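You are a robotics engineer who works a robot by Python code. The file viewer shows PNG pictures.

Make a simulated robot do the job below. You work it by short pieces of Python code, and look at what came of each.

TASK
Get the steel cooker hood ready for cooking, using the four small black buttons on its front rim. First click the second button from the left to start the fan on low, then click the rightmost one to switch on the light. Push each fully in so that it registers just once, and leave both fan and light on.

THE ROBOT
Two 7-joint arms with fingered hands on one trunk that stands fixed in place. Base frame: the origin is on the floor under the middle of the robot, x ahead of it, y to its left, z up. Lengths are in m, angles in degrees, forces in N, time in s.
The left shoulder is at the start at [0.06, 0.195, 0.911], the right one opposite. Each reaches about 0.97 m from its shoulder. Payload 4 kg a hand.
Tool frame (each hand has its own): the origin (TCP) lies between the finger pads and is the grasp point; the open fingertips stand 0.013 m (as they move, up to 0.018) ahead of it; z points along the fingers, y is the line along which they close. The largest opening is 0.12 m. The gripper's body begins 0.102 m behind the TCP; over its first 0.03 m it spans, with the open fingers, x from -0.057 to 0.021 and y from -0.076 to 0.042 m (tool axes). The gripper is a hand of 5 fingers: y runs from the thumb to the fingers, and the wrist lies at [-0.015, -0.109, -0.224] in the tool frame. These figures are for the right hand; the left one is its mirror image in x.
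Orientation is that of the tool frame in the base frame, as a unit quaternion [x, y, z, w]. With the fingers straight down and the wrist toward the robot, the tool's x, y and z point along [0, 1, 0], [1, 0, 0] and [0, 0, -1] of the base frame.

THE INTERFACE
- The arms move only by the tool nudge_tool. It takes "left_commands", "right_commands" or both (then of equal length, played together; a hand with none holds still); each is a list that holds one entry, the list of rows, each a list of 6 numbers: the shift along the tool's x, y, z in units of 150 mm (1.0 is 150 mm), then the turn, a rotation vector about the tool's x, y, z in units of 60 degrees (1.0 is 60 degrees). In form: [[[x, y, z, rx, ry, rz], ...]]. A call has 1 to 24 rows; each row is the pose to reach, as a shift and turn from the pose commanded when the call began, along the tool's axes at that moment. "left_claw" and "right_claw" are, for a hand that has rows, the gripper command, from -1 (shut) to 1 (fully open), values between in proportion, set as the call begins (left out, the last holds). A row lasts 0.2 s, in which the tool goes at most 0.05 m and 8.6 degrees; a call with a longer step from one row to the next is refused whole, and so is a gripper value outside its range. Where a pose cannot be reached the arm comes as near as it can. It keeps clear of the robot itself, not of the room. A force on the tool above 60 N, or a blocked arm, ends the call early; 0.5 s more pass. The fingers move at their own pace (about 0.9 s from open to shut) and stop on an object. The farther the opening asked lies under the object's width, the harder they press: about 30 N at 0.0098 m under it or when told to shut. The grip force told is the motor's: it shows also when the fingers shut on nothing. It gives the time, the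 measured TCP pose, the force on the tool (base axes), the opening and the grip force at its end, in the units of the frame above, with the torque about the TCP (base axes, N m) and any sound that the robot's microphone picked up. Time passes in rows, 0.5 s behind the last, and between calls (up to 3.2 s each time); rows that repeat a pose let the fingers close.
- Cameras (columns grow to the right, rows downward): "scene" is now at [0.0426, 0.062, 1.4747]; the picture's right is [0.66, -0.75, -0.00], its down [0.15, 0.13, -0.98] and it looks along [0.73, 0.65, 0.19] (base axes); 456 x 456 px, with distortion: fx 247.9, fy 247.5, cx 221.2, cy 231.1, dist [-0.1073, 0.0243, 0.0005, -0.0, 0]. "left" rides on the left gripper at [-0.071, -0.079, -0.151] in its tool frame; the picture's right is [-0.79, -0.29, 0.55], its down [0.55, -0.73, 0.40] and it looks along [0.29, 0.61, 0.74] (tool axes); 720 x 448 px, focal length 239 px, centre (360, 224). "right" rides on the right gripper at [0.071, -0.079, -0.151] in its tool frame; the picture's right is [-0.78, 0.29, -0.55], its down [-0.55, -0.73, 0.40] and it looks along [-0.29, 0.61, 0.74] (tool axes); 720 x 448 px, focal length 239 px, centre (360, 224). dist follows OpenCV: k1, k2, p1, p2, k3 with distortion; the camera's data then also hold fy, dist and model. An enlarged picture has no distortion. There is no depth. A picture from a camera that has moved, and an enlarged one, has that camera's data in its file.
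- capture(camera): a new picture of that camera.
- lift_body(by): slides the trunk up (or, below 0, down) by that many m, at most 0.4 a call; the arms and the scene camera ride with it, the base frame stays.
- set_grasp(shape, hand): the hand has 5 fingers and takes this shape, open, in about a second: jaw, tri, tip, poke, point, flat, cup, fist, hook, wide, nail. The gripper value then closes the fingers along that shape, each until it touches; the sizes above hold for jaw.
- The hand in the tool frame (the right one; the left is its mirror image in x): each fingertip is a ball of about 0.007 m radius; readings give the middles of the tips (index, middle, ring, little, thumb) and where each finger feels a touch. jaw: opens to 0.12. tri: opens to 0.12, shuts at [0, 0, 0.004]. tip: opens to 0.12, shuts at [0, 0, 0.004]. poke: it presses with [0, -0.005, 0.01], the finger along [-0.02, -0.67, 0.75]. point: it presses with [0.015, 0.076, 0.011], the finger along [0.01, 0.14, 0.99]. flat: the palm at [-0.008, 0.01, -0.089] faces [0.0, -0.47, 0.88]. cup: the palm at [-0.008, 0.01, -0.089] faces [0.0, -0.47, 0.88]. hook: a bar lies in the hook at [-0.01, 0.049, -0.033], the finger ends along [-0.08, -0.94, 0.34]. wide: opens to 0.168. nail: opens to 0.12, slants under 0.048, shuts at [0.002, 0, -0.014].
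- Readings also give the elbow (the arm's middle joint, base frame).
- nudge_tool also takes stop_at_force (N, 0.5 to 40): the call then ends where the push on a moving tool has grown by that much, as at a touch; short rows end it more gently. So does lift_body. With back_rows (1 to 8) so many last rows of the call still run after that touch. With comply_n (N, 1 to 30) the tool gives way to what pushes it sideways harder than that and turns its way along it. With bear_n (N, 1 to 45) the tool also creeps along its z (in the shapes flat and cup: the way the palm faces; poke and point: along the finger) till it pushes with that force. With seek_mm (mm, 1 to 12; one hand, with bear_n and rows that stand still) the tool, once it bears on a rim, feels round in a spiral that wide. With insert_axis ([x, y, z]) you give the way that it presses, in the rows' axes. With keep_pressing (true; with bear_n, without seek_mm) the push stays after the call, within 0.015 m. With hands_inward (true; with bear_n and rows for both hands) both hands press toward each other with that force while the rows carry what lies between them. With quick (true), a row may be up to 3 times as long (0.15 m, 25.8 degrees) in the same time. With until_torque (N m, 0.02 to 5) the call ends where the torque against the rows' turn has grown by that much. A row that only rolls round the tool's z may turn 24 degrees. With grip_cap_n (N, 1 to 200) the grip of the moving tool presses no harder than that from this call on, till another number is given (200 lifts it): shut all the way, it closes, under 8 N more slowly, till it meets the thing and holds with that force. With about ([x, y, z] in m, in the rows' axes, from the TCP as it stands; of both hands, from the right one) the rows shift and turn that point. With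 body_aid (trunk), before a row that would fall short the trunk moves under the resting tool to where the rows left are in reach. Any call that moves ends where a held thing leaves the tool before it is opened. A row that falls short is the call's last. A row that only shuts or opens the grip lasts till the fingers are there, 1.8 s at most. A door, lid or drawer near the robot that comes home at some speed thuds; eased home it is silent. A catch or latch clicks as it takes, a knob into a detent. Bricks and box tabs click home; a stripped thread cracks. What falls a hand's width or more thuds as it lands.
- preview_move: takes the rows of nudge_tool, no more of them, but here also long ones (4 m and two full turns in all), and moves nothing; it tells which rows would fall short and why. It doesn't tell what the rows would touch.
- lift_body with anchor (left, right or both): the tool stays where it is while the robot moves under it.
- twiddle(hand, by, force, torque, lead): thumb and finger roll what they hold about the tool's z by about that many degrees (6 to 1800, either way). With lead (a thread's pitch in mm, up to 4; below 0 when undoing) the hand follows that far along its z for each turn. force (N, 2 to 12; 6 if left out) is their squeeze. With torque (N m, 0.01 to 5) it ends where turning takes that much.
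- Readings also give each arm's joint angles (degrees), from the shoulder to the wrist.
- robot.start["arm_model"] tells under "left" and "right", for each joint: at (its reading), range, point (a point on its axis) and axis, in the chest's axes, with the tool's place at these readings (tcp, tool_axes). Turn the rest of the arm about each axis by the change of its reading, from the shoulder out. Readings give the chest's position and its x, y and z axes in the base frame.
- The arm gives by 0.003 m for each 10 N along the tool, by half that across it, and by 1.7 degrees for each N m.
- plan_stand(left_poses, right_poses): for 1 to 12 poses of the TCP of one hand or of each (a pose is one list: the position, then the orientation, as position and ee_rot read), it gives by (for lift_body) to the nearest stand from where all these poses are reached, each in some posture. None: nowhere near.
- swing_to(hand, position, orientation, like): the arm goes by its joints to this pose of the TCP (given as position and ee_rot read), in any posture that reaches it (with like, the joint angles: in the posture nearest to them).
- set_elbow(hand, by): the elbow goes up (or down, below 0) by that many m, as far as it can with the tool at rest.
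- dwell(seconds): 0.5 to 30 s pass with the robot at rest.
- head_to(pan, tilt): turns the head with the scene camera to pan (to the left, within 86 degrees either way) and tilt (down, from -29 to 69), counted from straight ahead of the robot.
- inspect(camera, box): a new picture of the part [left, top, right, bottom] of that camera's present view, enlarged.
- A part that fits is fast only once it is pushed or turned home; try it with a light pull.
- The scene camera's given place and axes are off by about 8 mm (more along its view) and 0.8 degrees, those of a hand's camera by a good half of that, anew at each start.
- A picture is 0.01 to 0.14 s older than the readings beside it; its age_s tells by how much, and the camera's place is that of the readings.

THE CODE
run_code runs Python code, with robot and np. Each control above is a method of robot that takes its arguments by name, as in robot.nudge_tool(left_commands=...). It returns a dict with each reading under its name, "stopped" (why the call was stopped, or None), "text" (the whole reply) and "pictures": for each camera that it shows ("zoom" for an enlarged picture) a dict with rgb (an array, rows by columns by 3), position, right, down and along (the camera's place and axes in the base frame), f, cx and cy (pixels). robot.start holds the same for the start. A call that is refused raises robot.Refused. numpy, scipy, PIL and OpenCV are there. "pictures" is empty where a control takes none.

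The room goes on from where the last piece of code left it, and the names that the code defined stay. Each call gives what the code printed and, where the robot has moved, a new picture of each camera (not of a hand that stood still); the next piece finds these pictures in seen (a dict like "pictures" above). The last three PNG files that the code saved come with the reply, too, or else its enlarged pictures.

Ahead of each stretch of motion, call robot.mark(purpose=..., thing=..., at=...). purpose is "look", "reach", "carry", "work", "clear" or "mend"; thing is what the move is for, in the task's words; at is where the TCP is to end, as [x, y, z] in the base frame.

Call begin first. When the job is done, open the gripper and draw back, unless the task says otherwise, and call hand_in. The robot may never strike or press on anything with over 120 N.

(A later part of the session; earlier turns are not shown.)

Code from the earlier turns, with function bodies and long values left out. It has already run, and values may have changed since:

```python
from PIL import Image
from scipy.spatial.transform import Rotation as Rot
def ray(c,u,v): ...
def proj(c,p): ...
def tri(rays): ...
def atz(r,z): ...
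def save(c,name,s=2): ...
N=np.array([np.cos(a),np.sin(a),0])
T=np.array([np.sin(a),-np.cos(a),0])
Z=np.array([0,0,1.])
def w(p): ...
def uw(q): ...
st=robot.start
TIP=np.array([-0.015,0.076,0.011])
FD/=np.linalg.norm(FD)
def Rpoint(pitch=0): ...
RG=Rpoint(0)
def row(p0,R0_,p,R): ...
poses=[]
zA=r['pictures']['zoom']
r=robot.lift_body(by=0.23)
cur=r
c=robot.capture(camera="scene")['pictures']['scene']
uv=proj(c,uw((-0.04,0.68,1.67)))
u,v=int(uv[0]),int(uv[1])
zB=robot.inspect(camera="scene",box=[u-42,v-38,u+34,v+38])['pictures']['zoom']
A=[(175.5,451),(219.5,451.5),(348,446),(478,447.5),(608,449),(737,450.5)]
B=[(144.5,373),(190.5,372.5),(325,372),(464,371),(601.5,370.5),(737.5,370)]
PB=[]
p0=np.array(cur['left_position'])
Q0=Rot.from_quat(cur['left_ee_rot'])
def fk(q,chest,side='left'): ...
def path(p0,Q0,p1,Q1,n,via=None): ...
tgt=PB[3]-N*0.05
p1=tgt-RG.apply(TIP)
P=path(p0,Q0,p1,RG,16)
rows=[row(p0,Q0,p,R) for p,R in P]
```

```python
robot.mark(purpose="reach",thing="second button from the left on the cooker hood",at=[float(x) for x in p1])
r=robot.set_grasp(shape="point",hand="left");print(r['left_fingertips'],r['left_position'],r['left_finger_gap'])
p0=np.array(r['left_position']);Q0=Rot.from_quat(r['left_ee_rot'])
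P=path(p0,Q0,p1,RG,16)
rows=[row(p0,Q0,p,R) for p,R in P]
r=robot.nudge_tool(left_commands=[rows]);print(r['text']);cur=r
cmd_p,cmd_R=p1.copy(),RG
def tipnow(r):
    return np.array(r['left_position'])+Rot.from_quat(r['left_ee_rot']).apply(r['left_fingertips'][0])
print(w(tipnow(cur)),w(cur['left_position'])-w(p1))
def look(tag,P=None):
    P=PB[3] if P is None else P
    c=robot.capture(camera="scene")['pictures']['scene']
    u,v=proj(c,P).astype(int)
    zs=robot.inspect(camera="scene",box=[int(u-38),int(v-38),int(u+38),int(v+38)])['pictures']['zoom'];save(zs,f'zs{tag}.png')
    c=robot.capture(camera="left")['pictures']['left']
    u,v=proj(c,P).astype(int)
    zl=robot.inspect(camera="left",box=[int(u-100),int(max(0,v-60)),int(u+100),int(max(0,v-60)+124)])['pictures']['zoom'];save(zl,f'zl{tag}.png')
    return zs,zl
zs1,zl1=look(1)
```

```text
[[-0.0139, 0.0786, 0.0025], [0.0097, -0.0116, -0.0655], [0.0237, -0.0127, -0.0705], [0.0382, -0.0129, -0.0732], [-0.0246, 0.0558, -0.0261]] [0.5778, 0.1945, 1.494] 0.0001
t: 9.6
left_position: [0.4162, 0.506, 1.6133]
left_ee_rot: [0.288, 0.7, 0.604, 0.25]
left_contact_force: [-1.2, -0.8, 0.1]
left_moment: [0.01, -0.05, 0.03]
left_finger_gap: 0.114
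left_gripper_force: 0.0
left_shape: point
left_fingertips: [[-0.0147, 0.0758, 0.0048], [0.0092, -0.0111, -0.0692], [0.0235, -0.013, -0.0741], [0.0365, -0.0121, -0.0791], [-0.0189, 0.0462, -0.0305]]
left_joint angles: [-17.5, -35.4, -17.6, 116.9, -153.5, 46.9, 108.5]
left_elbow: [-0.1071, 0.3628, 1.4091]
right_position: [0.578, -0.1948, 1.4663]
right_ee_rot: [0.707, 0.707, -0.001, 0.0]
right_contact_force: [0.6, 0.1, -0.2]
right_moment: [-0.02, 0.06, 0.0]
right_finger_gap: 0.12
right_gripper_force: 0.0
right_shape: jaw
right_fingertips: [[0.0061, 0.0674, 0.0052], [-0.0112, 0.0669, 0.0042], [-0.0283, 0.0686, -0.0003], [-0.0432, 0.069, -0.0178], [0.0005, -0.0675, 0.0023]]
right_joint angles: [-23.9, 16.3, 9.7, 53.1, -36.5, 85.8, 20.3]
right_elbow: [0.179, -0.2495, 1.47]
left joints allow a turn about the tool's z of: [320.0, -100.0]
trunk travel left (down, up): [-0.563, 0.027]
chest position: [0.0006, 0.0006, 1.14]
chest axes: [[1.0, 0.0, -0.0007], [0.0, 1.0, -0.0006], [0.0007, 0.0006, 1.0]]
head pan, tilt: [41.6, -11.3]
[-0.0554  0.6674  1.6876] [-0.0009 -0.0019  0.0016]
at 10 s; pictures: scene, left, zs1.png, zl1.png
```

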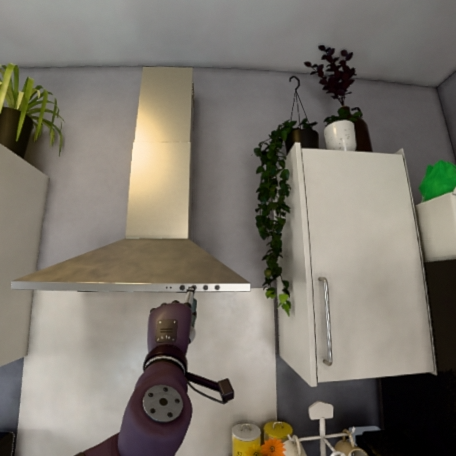

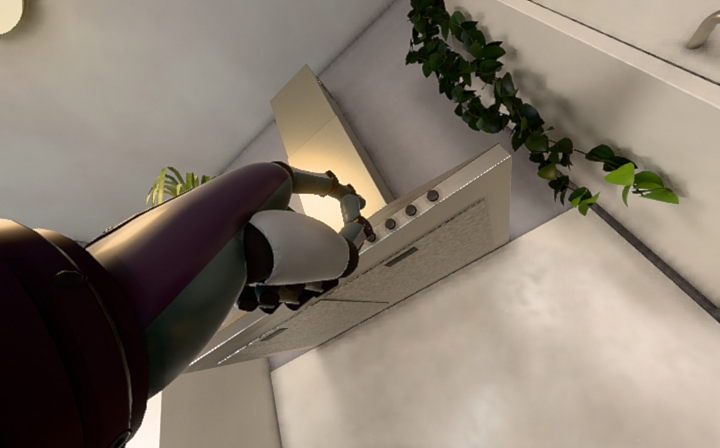

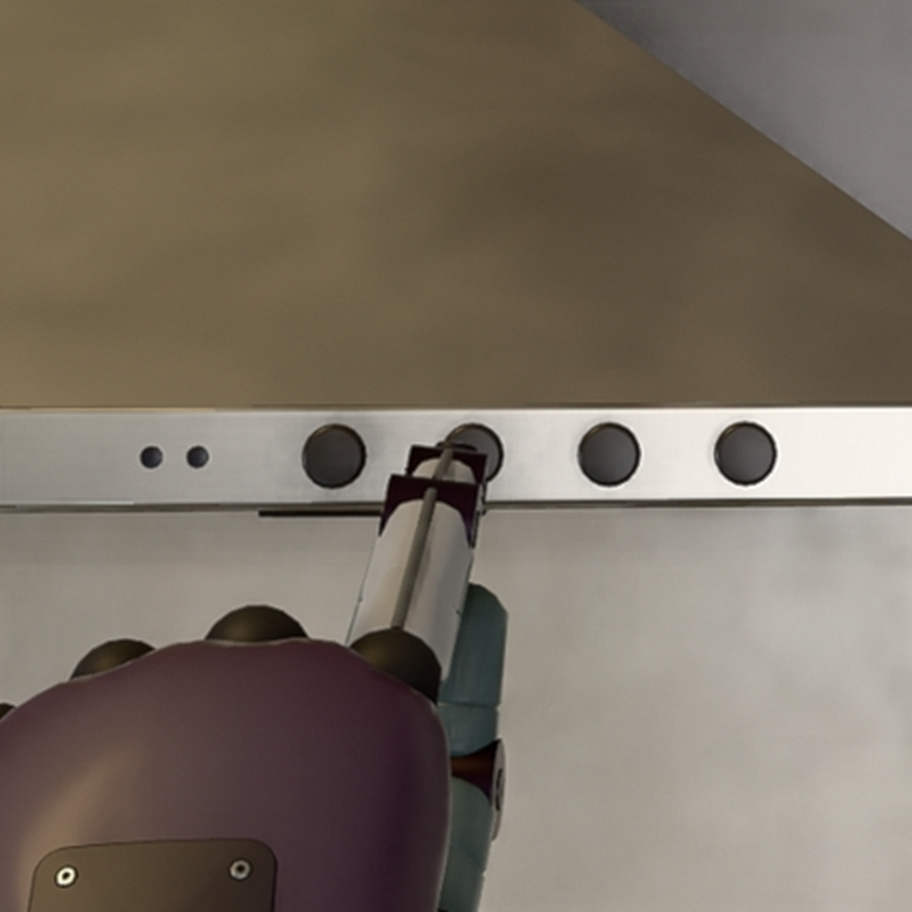

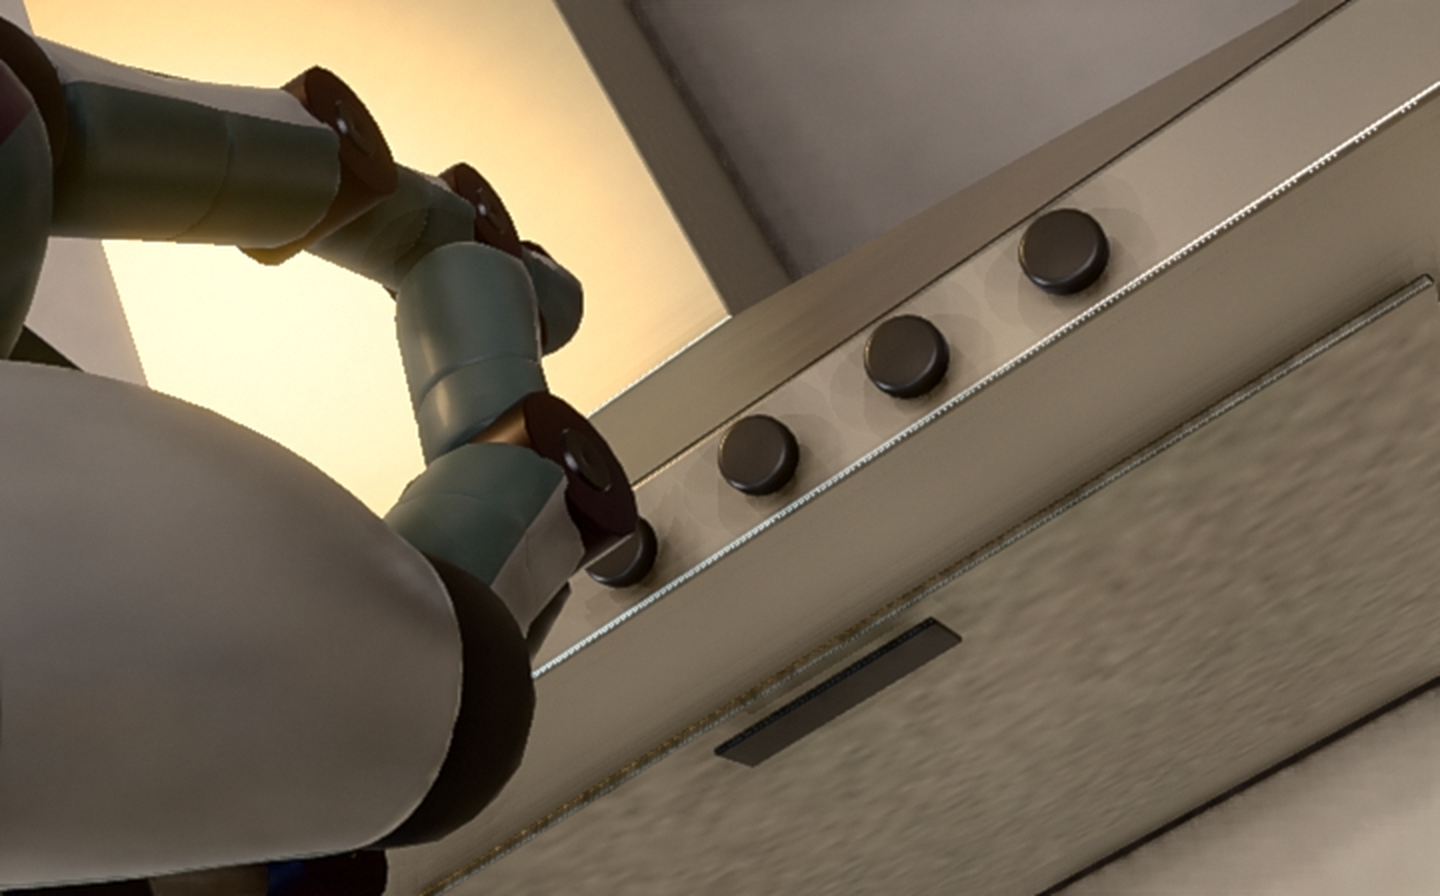

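```python
from PIL import ImageDraw
def overlay(c,pts,name,s=2,crop=None):
    im=Image.fromarray(c['rgb']);im=im.resize((im.width*s,im.height*s),Image.LANCZOS);d=ImageDraw.Draw(im)
    for p,rad,col in pts:
        uv=(proj(c,p)+0.5)*s;R=rad*c['f']/((p-c['position'])@c['along'])*s
        d.ellipse([uv[0]-R,uv[1]-R,uv[0]+R,uv[1]+R],outline=col);d.ellipse([uv[0]-1,uv[1]-1,uv[0]+1,uv[1]+1],fill=col)
        print(name,col,uv,R)
    if crop: im=im.crop(crop)
    im.save(name)
def tips(r):
    return [np.array(r['left_position'])+Rot.from_quat(r['left_ee_rot']).apply(t) for t in r['left_fingertips']]
tp=tips(cur)
pts=[(tp[0],0.007,'red'),(tp[4],0.007,'yellow')]+[(p,0.007,'cyan') for p in PB[2:]]
overlay(zs1,pts,'o1.png',4,(500,600,1400,1500));overlay(zl1,pts,'o2.png')
for k,uv in zip((3,4,5),[(755,452),(903,353),(1060,249)]):
    rr=ray(zl1,uv[0]/2-.25,uv[1]/2-.25)
    p,e=tri([rr,ray(zB,B[k][0]/2-.25,B[k][1]/2-.25)]);print(w(p),e)
print(w(zl1['position']),w(zs1['position']),w(tp[0]))
```

```text
o1.png red [891.2582 908.138 ] 70.17143744913723
o1.png yellow [ 908.2099 1188.6101] 75.8075697829324
o1.png cyan [662.325  915.4519] 64.11276953765514
o1.png cyan [939.18   913.8152] 63.95031239642918
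o1.png cyan [1214.4934  913.1625] 63.82181742766356
o1.png cyan [1487.2162  912.4999] 63.6937201350371
o2.png red [520.5987 302.6723] 53.86499591138691
o2.png yellow [444.1757 314.3572] 67.56773574784549
o2.png cyan [572.6799 542.9185] 43.3755955478205
o2.png cyan [723.7913 438.9404] 44.786987166385174
o2.png cyan [884.578 327.759] 46.34712522269575
o2.png cyan [1056.0117  209.2364] 48.00910354601027
[-0.0534  0.735   1.6852] [0.0005954181971136285, 0.0005954181971136688]
[-0.024   0.7344  1.685 ] [0.0006300614510265212, 0.0006300614510266958]
[0.0052 0.735  1.685 ] [0.0018739881246876114, 0.0018739881246875797]
[0.0017 0.4924 1.559 ] [-0.0161  0.0736  1.7046] [-0.0554  0.6674  1.6876]
at 10 s; pictures: o1.png, o2.png
```

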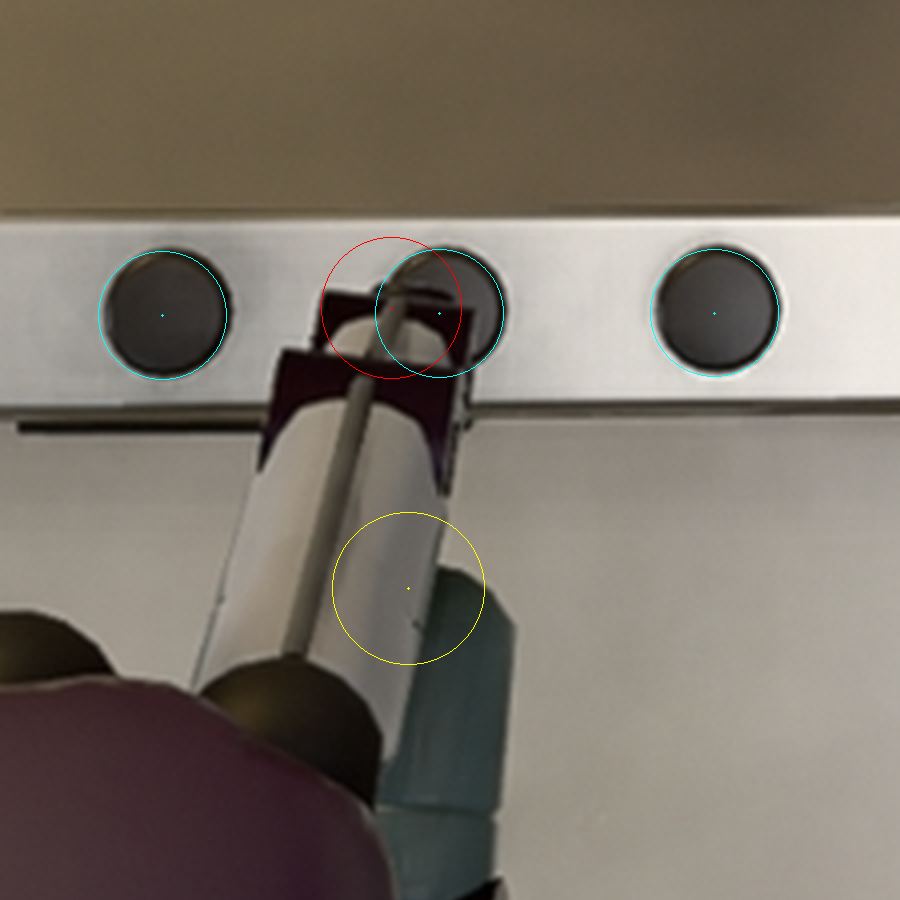

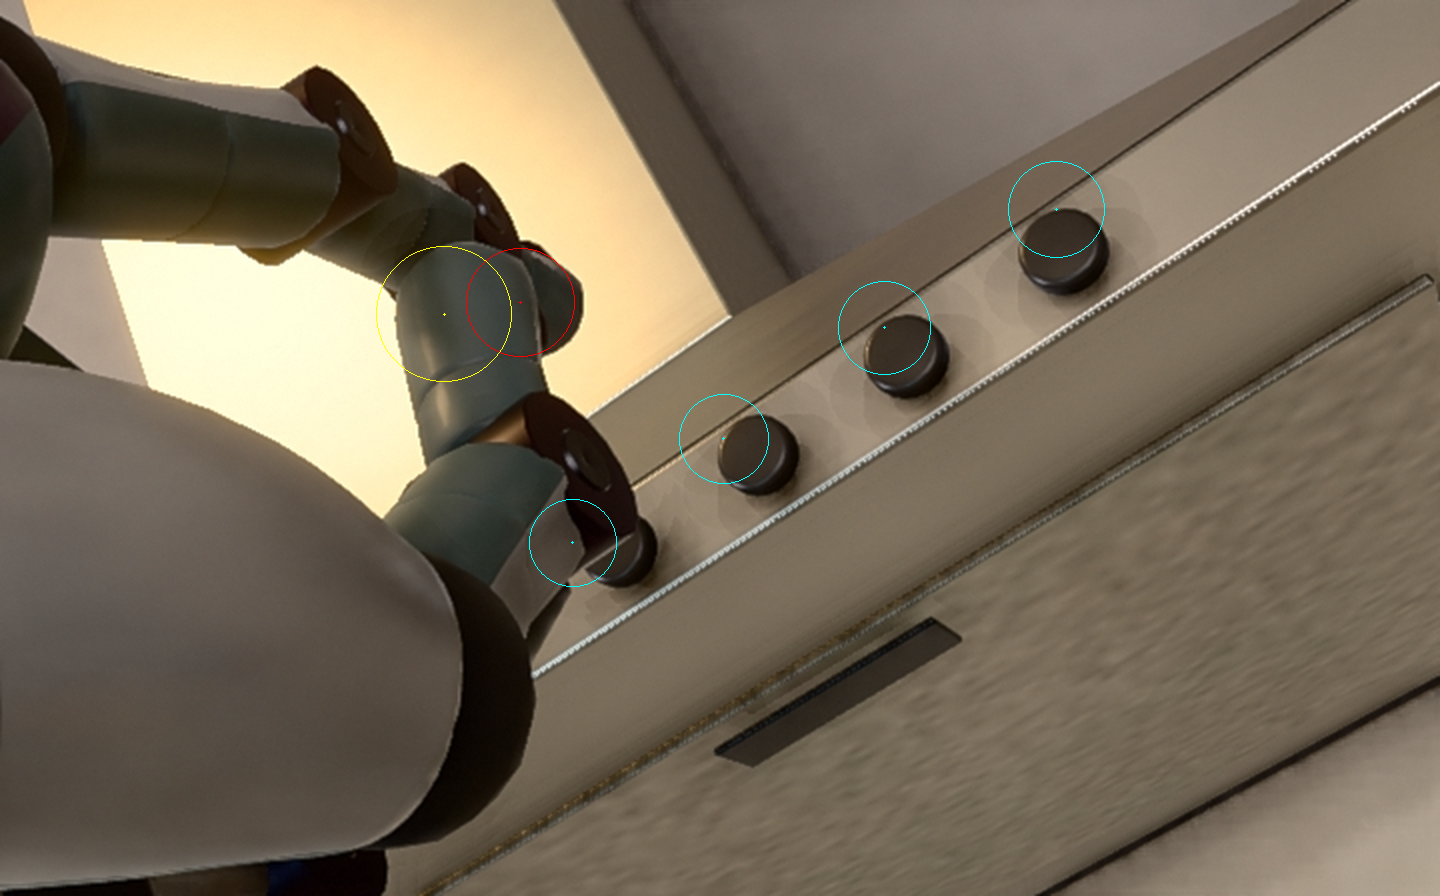

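```python
def go(deltas,**kw):
    # deltas: cumulative shifts in wall axes (T,N,Z) from the commanded pose
    rows=[list(cmd_R.inv().apply(uw(d))/0.15)+[0,0,0] for d in deltas]
    return robot.nudge_tool(left_commands=[rows],**kw)
d=np.array([-0.0005,0.048,0.002])
robot.mark(purpose="reach",thing="second button from the left on the cooker hood",at=[float(x) for x in cmd_p+uw(d)])
r=go([d*s for s in (0.25,0.6,0.87,1.0)]);cur=r;cmd_p=cmd_p+uw(d)
print(r['stopped'],r['left_contact_force'],r['left_ee_rot'],r['left_fingertips'][0],w(tipnow(cur)),w(cur['left_position'])-w(cmd_p))
BT=[uw((-0.056+0.03*i,0.741,1.6895)) for i in (-1,0,1,2)]
zs2,zl2=look(2,BT[1])
tp=tips(cur)
pts=[(tp[0],0.007,'red')]+[(p,0.007,'cyan') for p in BT]
overlay(zs2,pts,'o1.png',4,(500,600,1400,1500));overlay(zl2,pts,'o2.png')
```

```text
None [0.1, 0.3, 0.5] [0.288, 0.699, 0.605, 0.25] [-0.0147, 0.0758, 0.0048] [-0.0557  0.7179  1.6881] [-0.0008  0.0008  0.0001]
o1.png red [920.4322 935.4292] 64.72797172145684
o1.png cyan [661.8597 918.0241] 62.590062712664775
o1.png cyan [931.2757 917.6765] 62.44672155490357
o1.png cyan [1199.4606  917.3305] 62.30403544489174
o1.png cyan [1466.4227  916.9862] 62.16199990265967
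o2.png red [643.3249 384.5201] 53.56792261312659
o2.png cyan [561.1872 550.8635] 47.55231090568614
o2.png cyan [722.3128 435.188 ] 49.290763139632176
o2.png cyan [895.6666 310.7336] 51.161149956577034
o2.png cyan [1082.6954  176.4616] 53.179082917871156
at 11 s; pictures: scene, left, zl2.png, o1.png, o2.png
```

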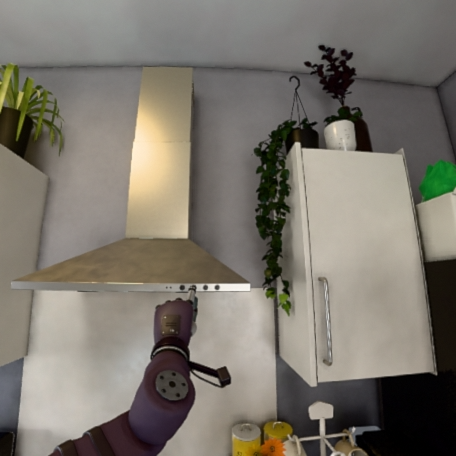

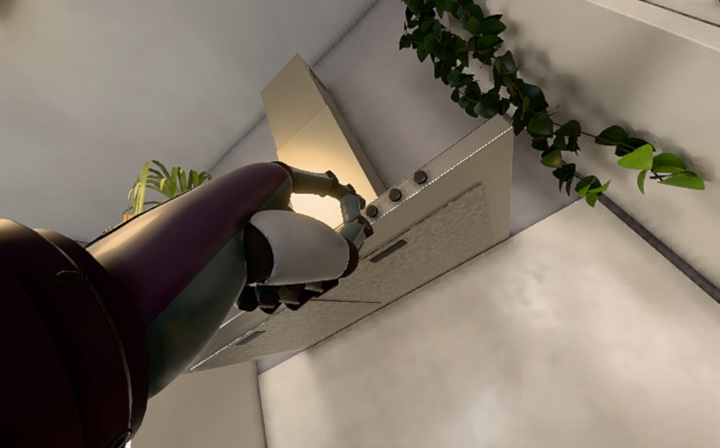

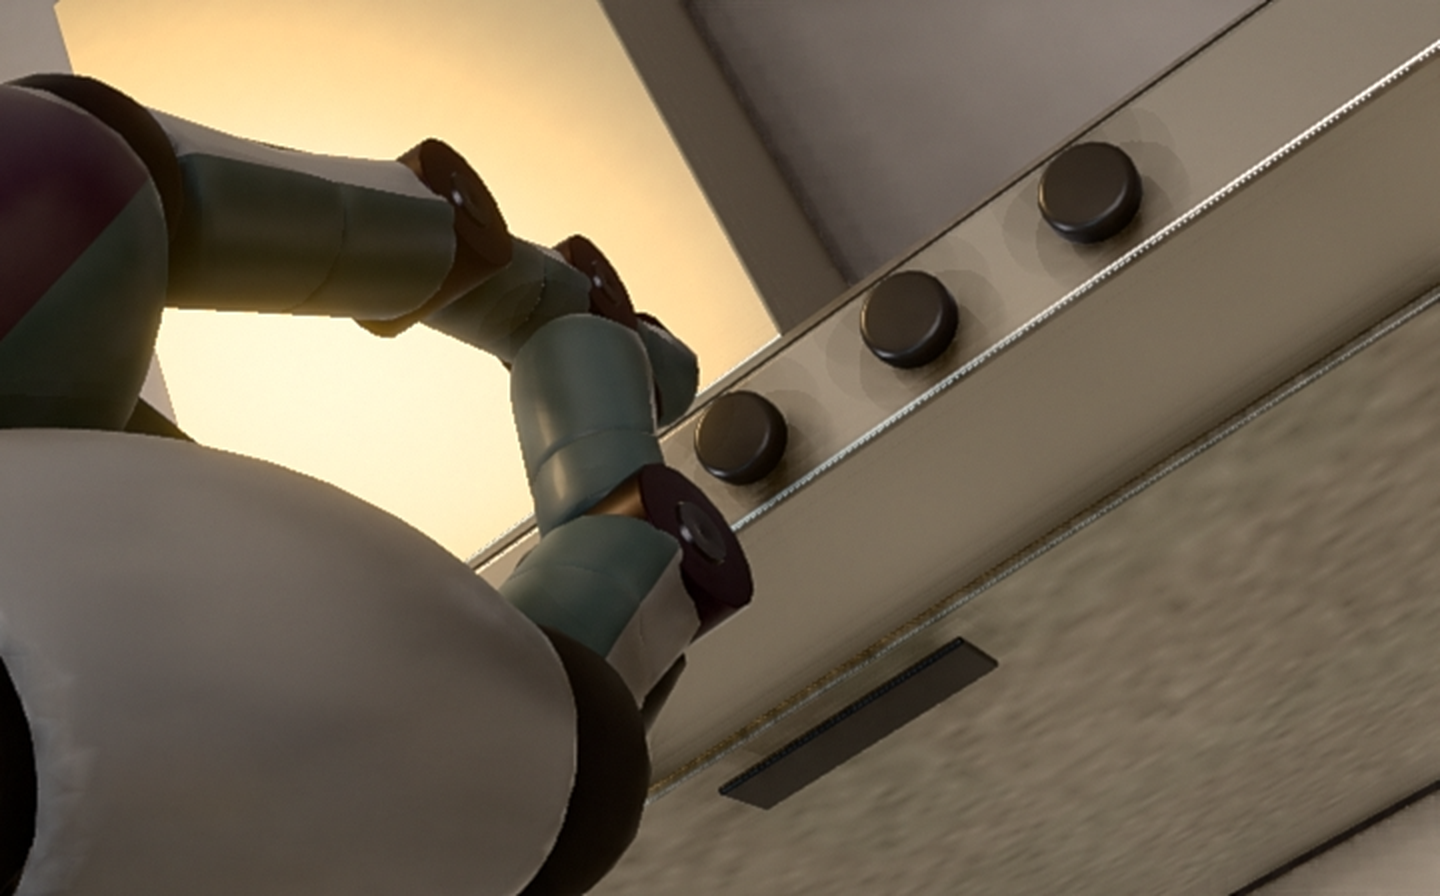

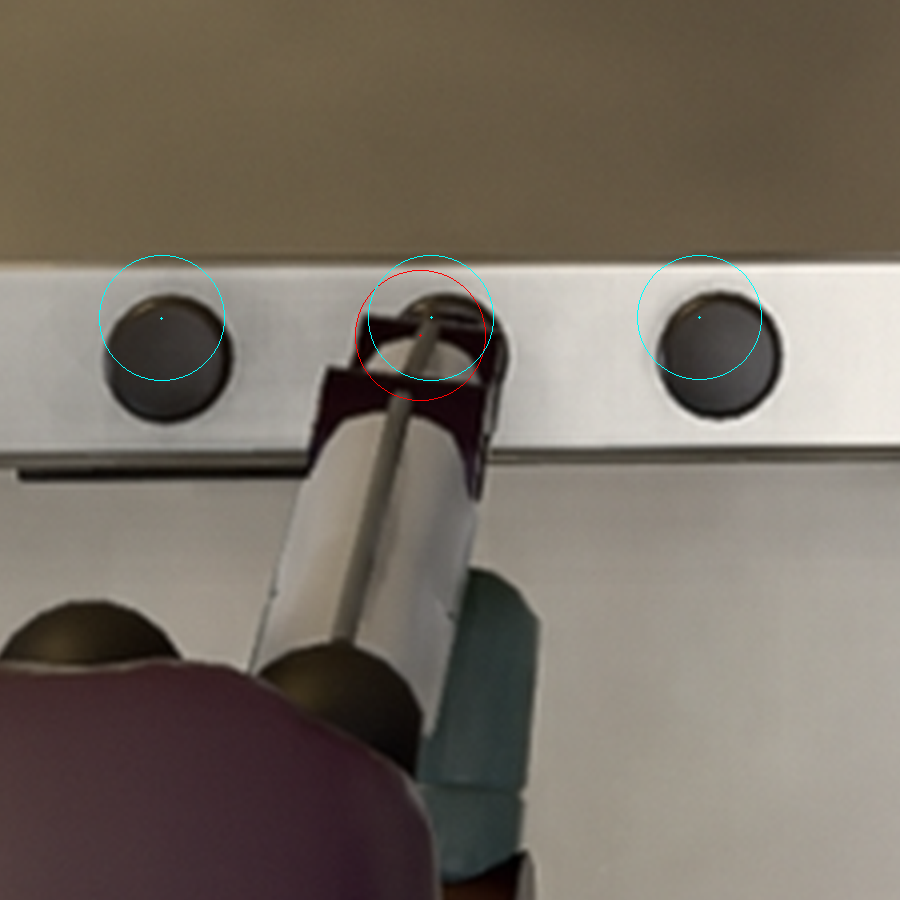

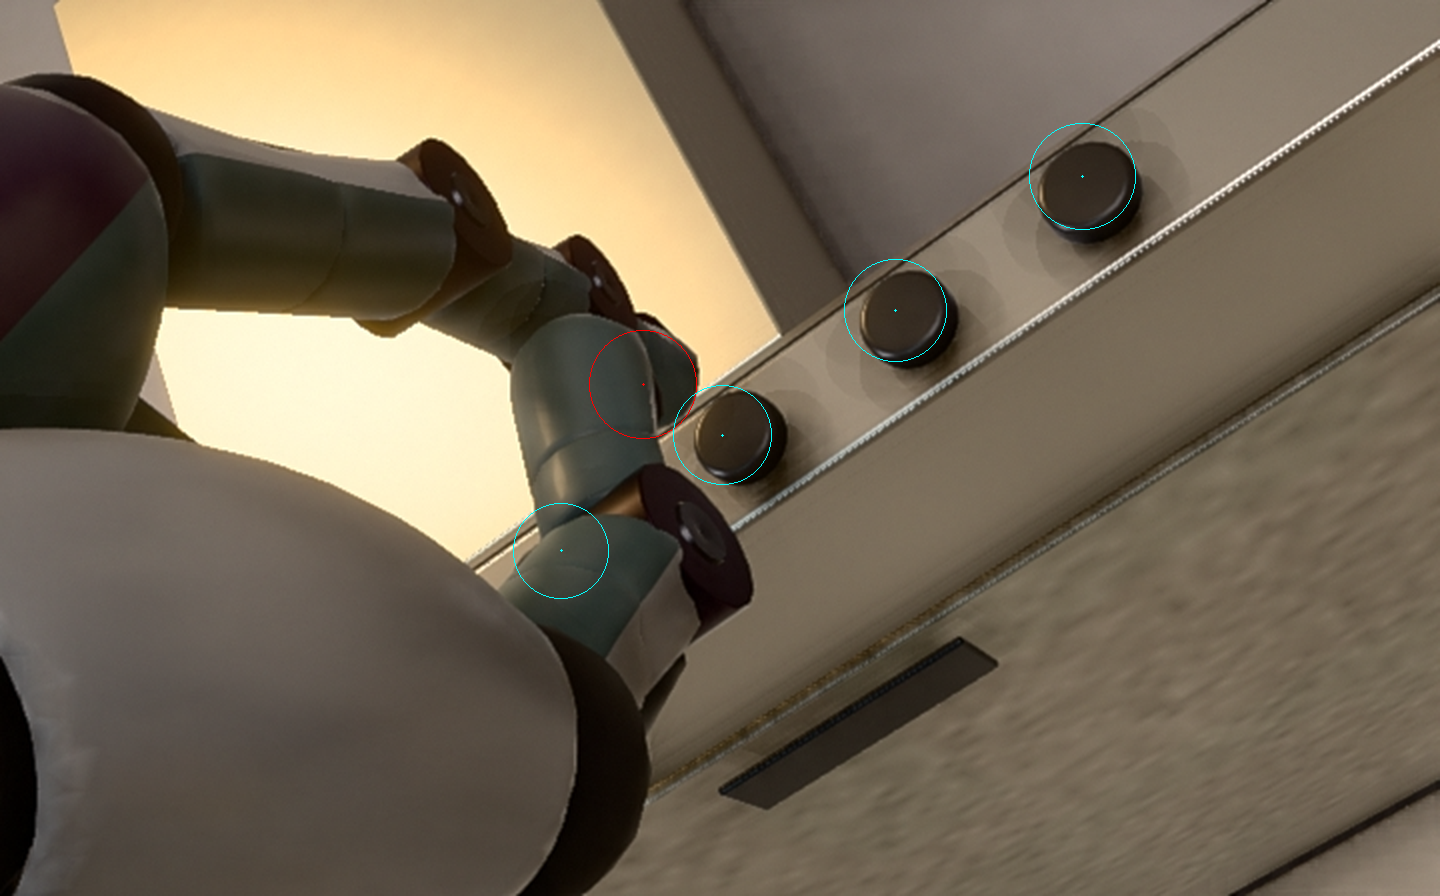

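```python
robot.mark(purpose="work",thing="second button from the left (fan on low)",at=[float(x) for x in cmd_p+uw((0,0.023,0.001))])
fw=[0.004,0.008,0.012]+[0.012+0.0015*i for i in range(1,17)]
bk=[fw[-1]-0.006,fw[-1]-0.015,fw[-1]-0.022]
D=[np.array([0,x,0.001*min(1,x/0.008)]) for x in fw+bk]
r=go(D,stop_at_force=10,back_rows=3);cur=r
print(r['text']);print(w(tipnow(cur)))
zs3,zl3=look(3,BT[1])
```

```text
t: 16.1
left_position: [0.4558, 0.5454, 1.6167]
left_ee_rot: [0.287, 0.698, 0.606, 0.251]
left_contact_force: [-0.3, 0.1, -0.3]
left_moment: [0.02, 0.0, 0.01]
left_finger_gap: 0.0
left_gripper_force: 0.1
left_shape: point
left_fingertips: [[-0.0139, 0.0759, 0.0038], [0.0092, -0.0111, -0.0692], [0.0235, -0.013, -0.0741], [0.0365, -0.0121, -0.0791], [-0.0189, 0.0462, -0.0305]]
left_joint angles: [-21.5, -29.4, -26.4, 109.1, -159.4, 43.8, 114.2]
left_elbow: [-0.0663, 0.3681, 1.4203]
right_position: [0.5782, -0.1946, 1.4662]
right_ee_rot: [0.707, 0.707, -0.001, 0.0]
right_contact_force: [0.0, -0.9, 0.3]
right_moment: [-0.02, 0.01, 0.01]
right_finger_gap: 0.12
right_gripper_force: 0.1
right_shape: jaw
right_fingertips: [[0.0061, 0.0674, 0.0052], [-0.0112, 0.0669, 0.0042], [-0.0283, 0.0686, -0.0003], [-0.0432, 0.069, -0.0178], [0.0005, -0.0675, 0.0023]]
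right_joint angles: [-23.9, 16.3, 9.7, 53.1, -36.5, 85.8, 20.2]
right_elbow: [0.179, -0.2495, 1.47]
left joints allow a turn about the tool's z of: [340.0, -100.0]
a touch in row 18; it went on from row 20
trunk travel left (down, up): [-0.562, 0.028]
chest position: [0.0008, 0.0008, 1.14]
chest axes: [[1.0, 0.0, -0.0009], [0.0, 1.0, -0.0007], [0.0009, 0.0007, 1.0]]
head pan, tilt: [41.6, -11.3]
heard: click
[-0.0566  0.7218  1.6914]
at 16 s; pictures: scene, left, zs3.png, zl3.png
```

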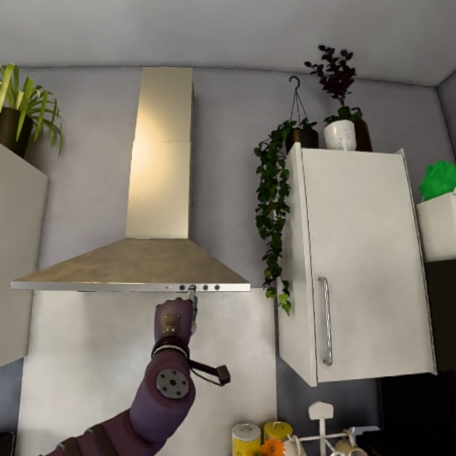

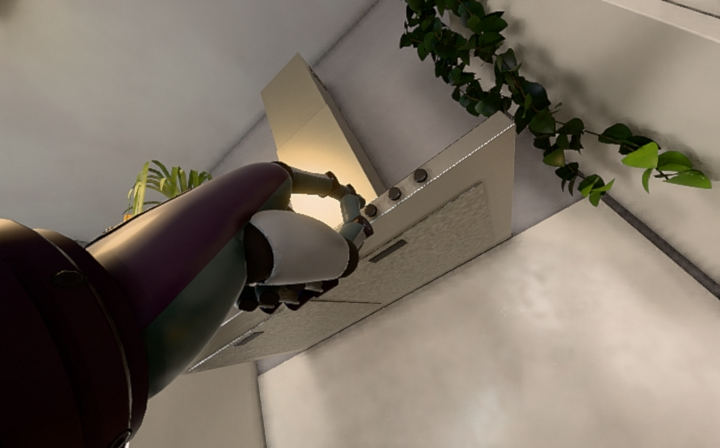

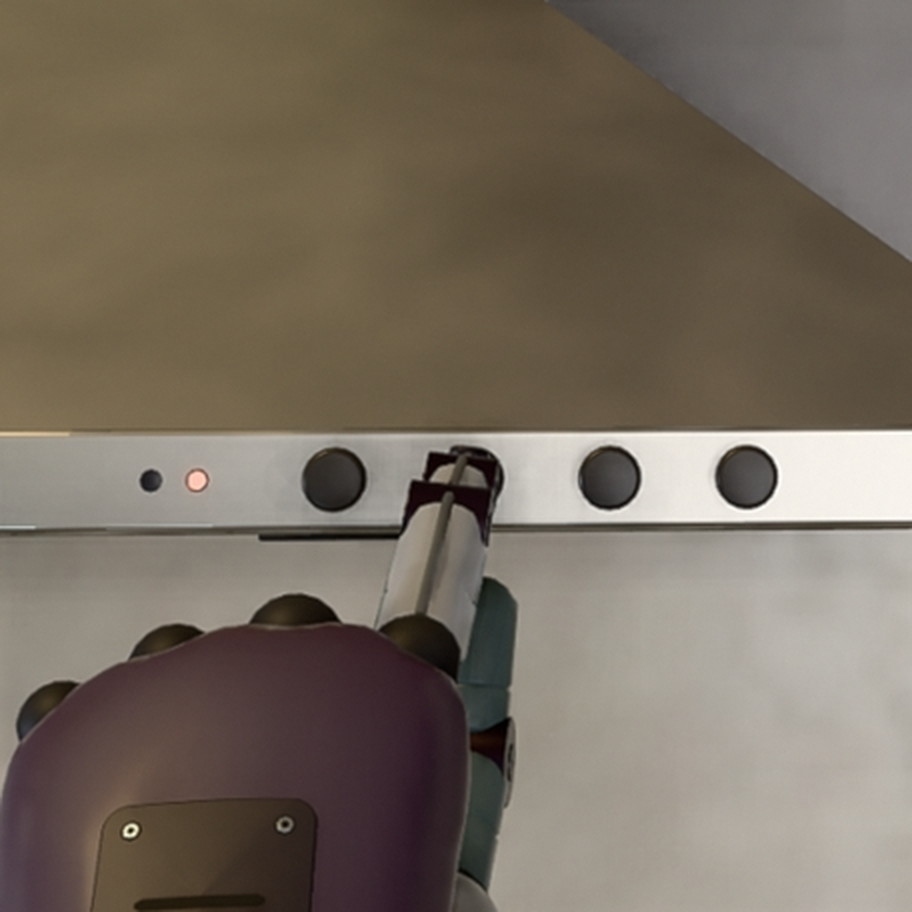

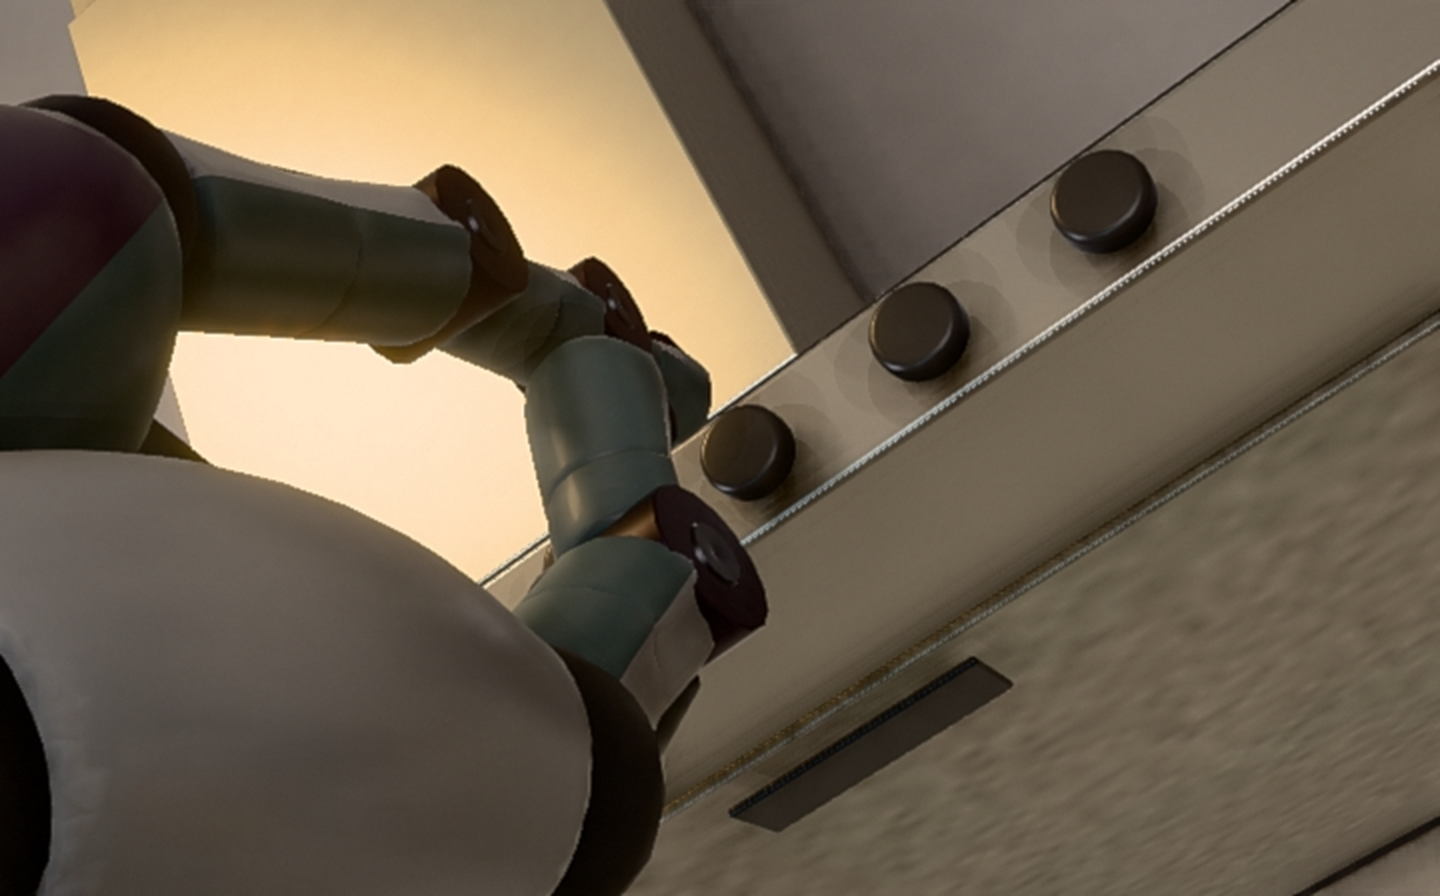

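```python
cmd_p=np.array(cur['left_position']);cmd_R=Rot.from_quat(cur['left_ee_rot'])
d=np.array([0.061,0.0,-0.001])
robot.mark(purpose="reach",thing="rightmost button on the cooker hood",at=[float(x) for x in cmd_p+uw(d)])
r=go([d*s for s in (0.14,0.38,0.65,0.88,1.0)]);cur=r;cmd_p=cmd_p+uw(d)
print(r['text']);print(w(tipnow(cur)))
zs4,zl4=look(4,BT[2]+T*0.005)
```

```text
t: 17.5
left_position: [0.4966, 0.5025, 1.6155]
left_ee_rot: [0.288, 0.698, 0.606, 0.251]
left_contact_force: [-0.2, -0.1, 0.3]
left_moment: [-0.02, 0.0, -0.01]
left_finger_gap: 0.0
left_gripper_force: 0.1
left_shape: point
left_fingertips: [[-0.0139, 0.0759, 0.0038], [0.0092, -0.0111, -0.0692], [0.0235, -0.013, -0.0741], [0.0365, -0.0121, -0.0791], [-0.0189, 0.0462, -0.0305]]
left_joint angles: [-22.3, -22.7, -23.1, 108.6, -155.3, 50.2, 113.6]
left_elbow: [-0.0324, 0.3605, 1.4406]
right_position: [0.5785, -0.1948, 1.4661]
right_ee_rot: [0.707, 0.707, -0.001, 0.0]
right_contact_force: [-0.8, 0.6, -0.5]
right_moment: [0.0, 0.01, -0.01]
right_finger_gap: 0.12
right_gripper_force: 0.1
right_shape: jaw
right_fingertips: [[0.0061, 0.0674, 0.0052], [-0.0112, 0.0669, 0.0042], [-0.0283, 0.0686, -0.0003], [-0.0432, 0.069, -0.0178], [0.0005, -0.0675, 0.0023]]
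right_joint angles: [-23.9, 16.3, 9.7, 53.1, -36.5, 85.8, 20.3]
right_elbow: [0.179, -0.2495, 1.47]
left joints allow a turn about the tool's z of: [340.0, -100.0]
trunk travel left (down, up): [-0.562, 0.028]
chest position: [0.001, 0.0006, 1.14]
chest axes: [[1.0, 0.0, -0.0011], [0.0, 1.0, -0.0005], [0.0011, 0.0005, 1.0]]
head pan, tilt: [41.6, -11.3]
[0.0027 0.7209 1.6901]
at 18 s; pictures: scene, left, zs4.png, zl4.png
```

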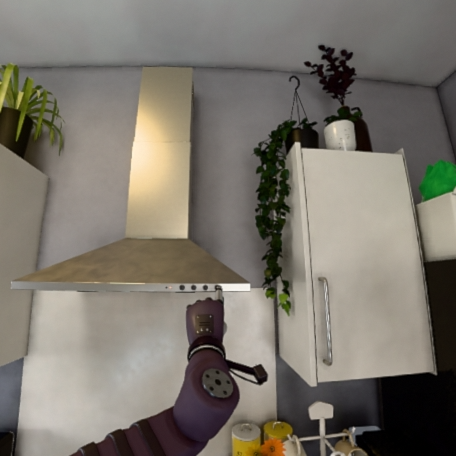

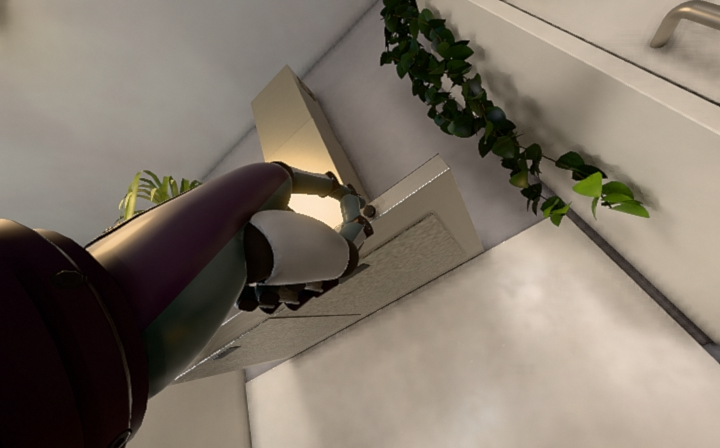

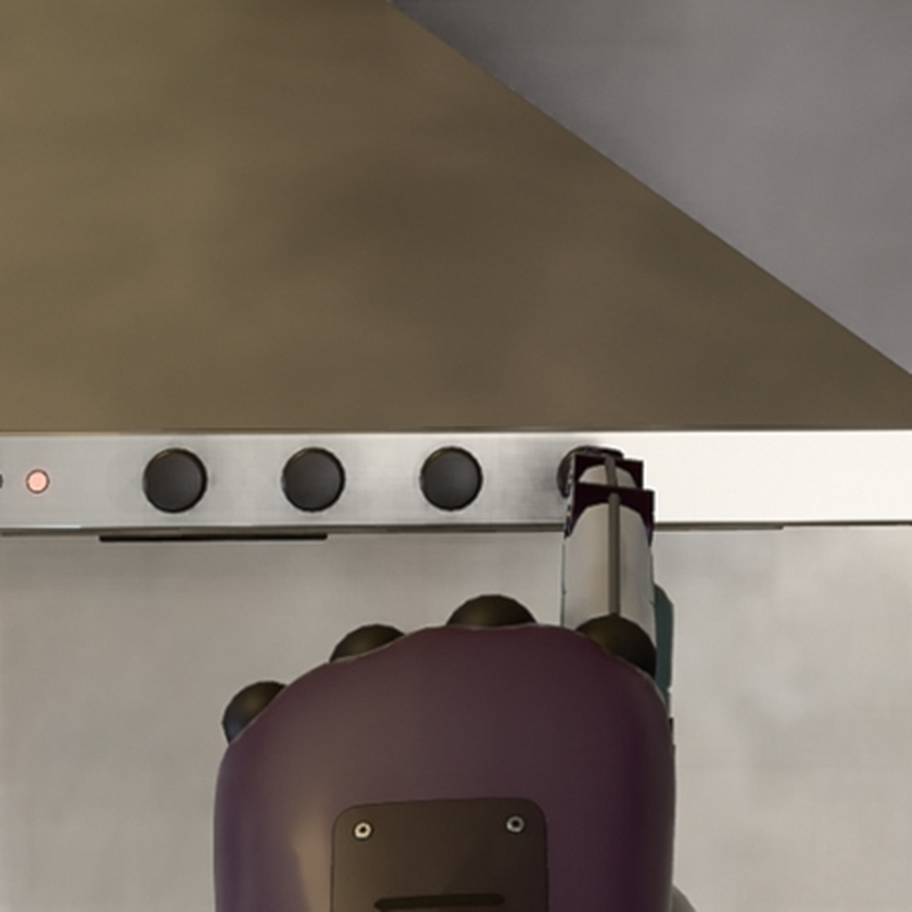

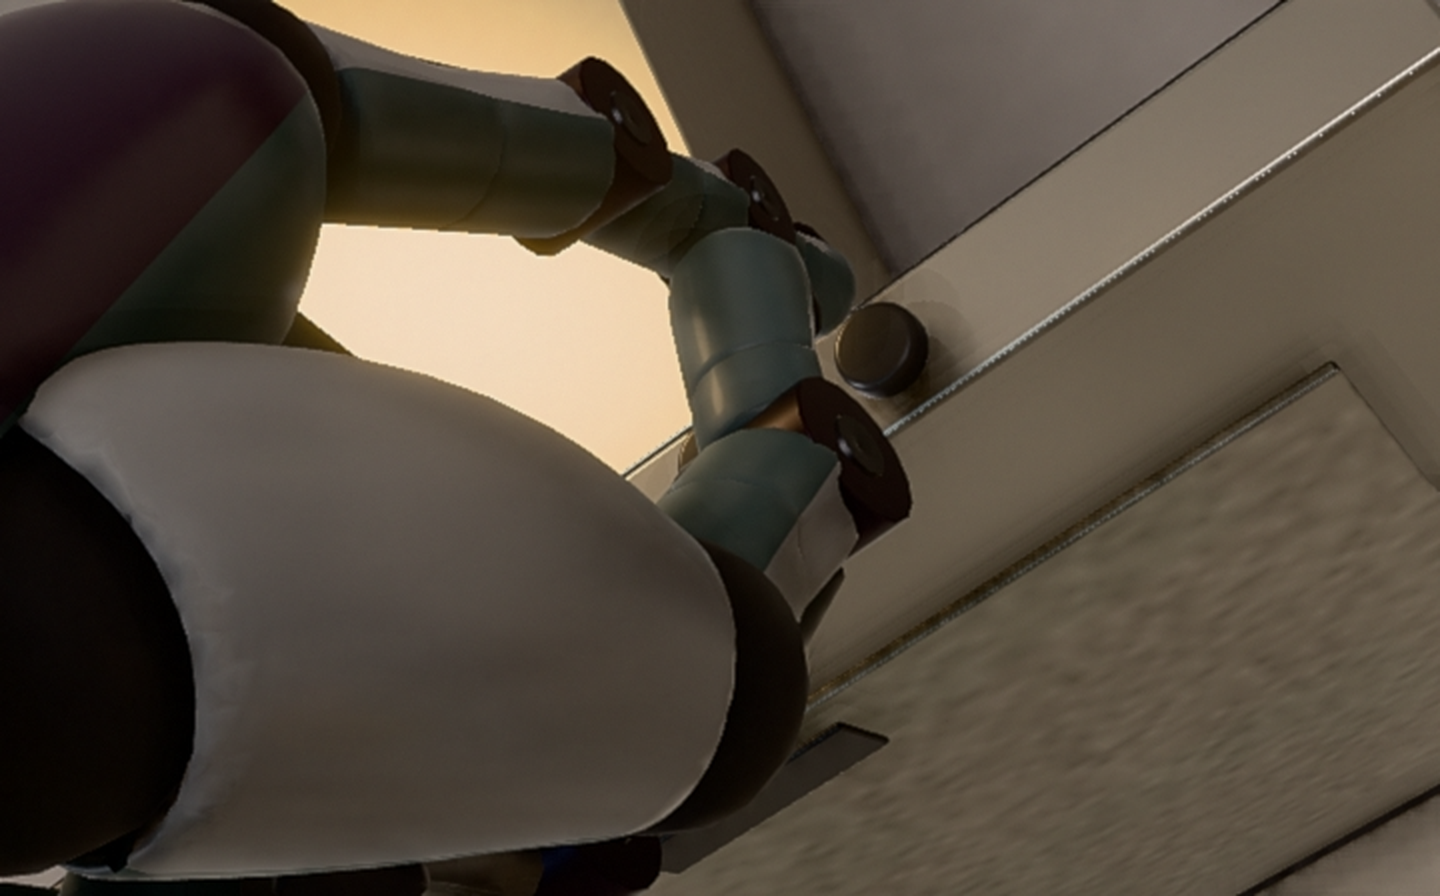

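```python
robot.mark(purpose="work",thing="rightmost button (light)",at=[float(x) for x in cmd_p+uw((-0.002,0.02,0))])
fw=[0.003,0.007,0.010]+[0.010+0.0015*i for i in range(1,18)]
bk=[fw[-1]-0.006,fw[-1]-0.015,fw[-1]-0.022]
D=[np.array([-0.002*min(1,x/0.007),x,0.0]) for x in fw+bk]
r=go(D,stop_at_force=10,back_rows=3);cur=r
print(r['text']);print(w(tipnow(cur)))
zs5,zl5=look(5,BT[1])
```

```text
t: 22.4
left_position: [0.4972, 0.504, 1.6155]
left_ee_rot: [0.289, 0.696, 0.607, 0.252]
left_contact_force: [0.1, 0.1, 1.1]
left_moment: [0.0, -0.01, 0.03]
left_finger_gap: 0.1141
left_gripper_force: 0.0
left_shape: point
left_fingertips: [[-0.0149, 0.075, 0.0042], [0.0092, -0.0111, -0.0692], [0.0235, -0.013, -0.0741], [0.0365, -0.0121, -0.0791], [-0.0189, 0.0462, -0.0305]]
left_joint angles: [-22.4, -23.0, -23.8, 108.4, -156.4, 49.4, 114.3]
left_elbow: [-0.0295, 0.3596, 1.4383]
right_position: [0.5784, -0.1948, 1.4661]
right_ee_rot: [0.707, 0.707, -0.001, 0.0]
right_contact_force: [0.0, 0.3, -0.8]
right_moment: [0.0, 0.02, 0.0]
right_finger_gap: 0.12
right_gripper_force: 0.1
right_shape: jaw
right_fingertips: [[0.0061, 0.0674, 0.0052], [-0.0112, 0.0669, 0.0042], [-0.0283, 0.0686, -0.0003], [-0.0432, 0.069, -0.0178], [0.0005, -0.0675, 0.0023]]
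right_joint angles: [-23.9, 16.3, 9.7, 53.1, -36.5, 85.8, 20.2]
right_elbow: [0.179, -0.2495, 1.47]
left joints allow a turn about the tool's z of: [340.0, -100.0]
a touch in row 16; it went on from row 21
trunk travel left (down, up): [-0.562, 0.028]
chest position: [0.001, 0.0006, 1.14]
chest axes: [[1.0, 0.0, -0.001], [0.0, 1.0, -0.0005], [0.001, 0.0005, 1.0]]
head pan, tilt: [41.6, -11.3]
heard: click
[0.0032 0.7224 1.6892]
at 22 s; pictures: scene, left, zs5.png, zl5.png
```

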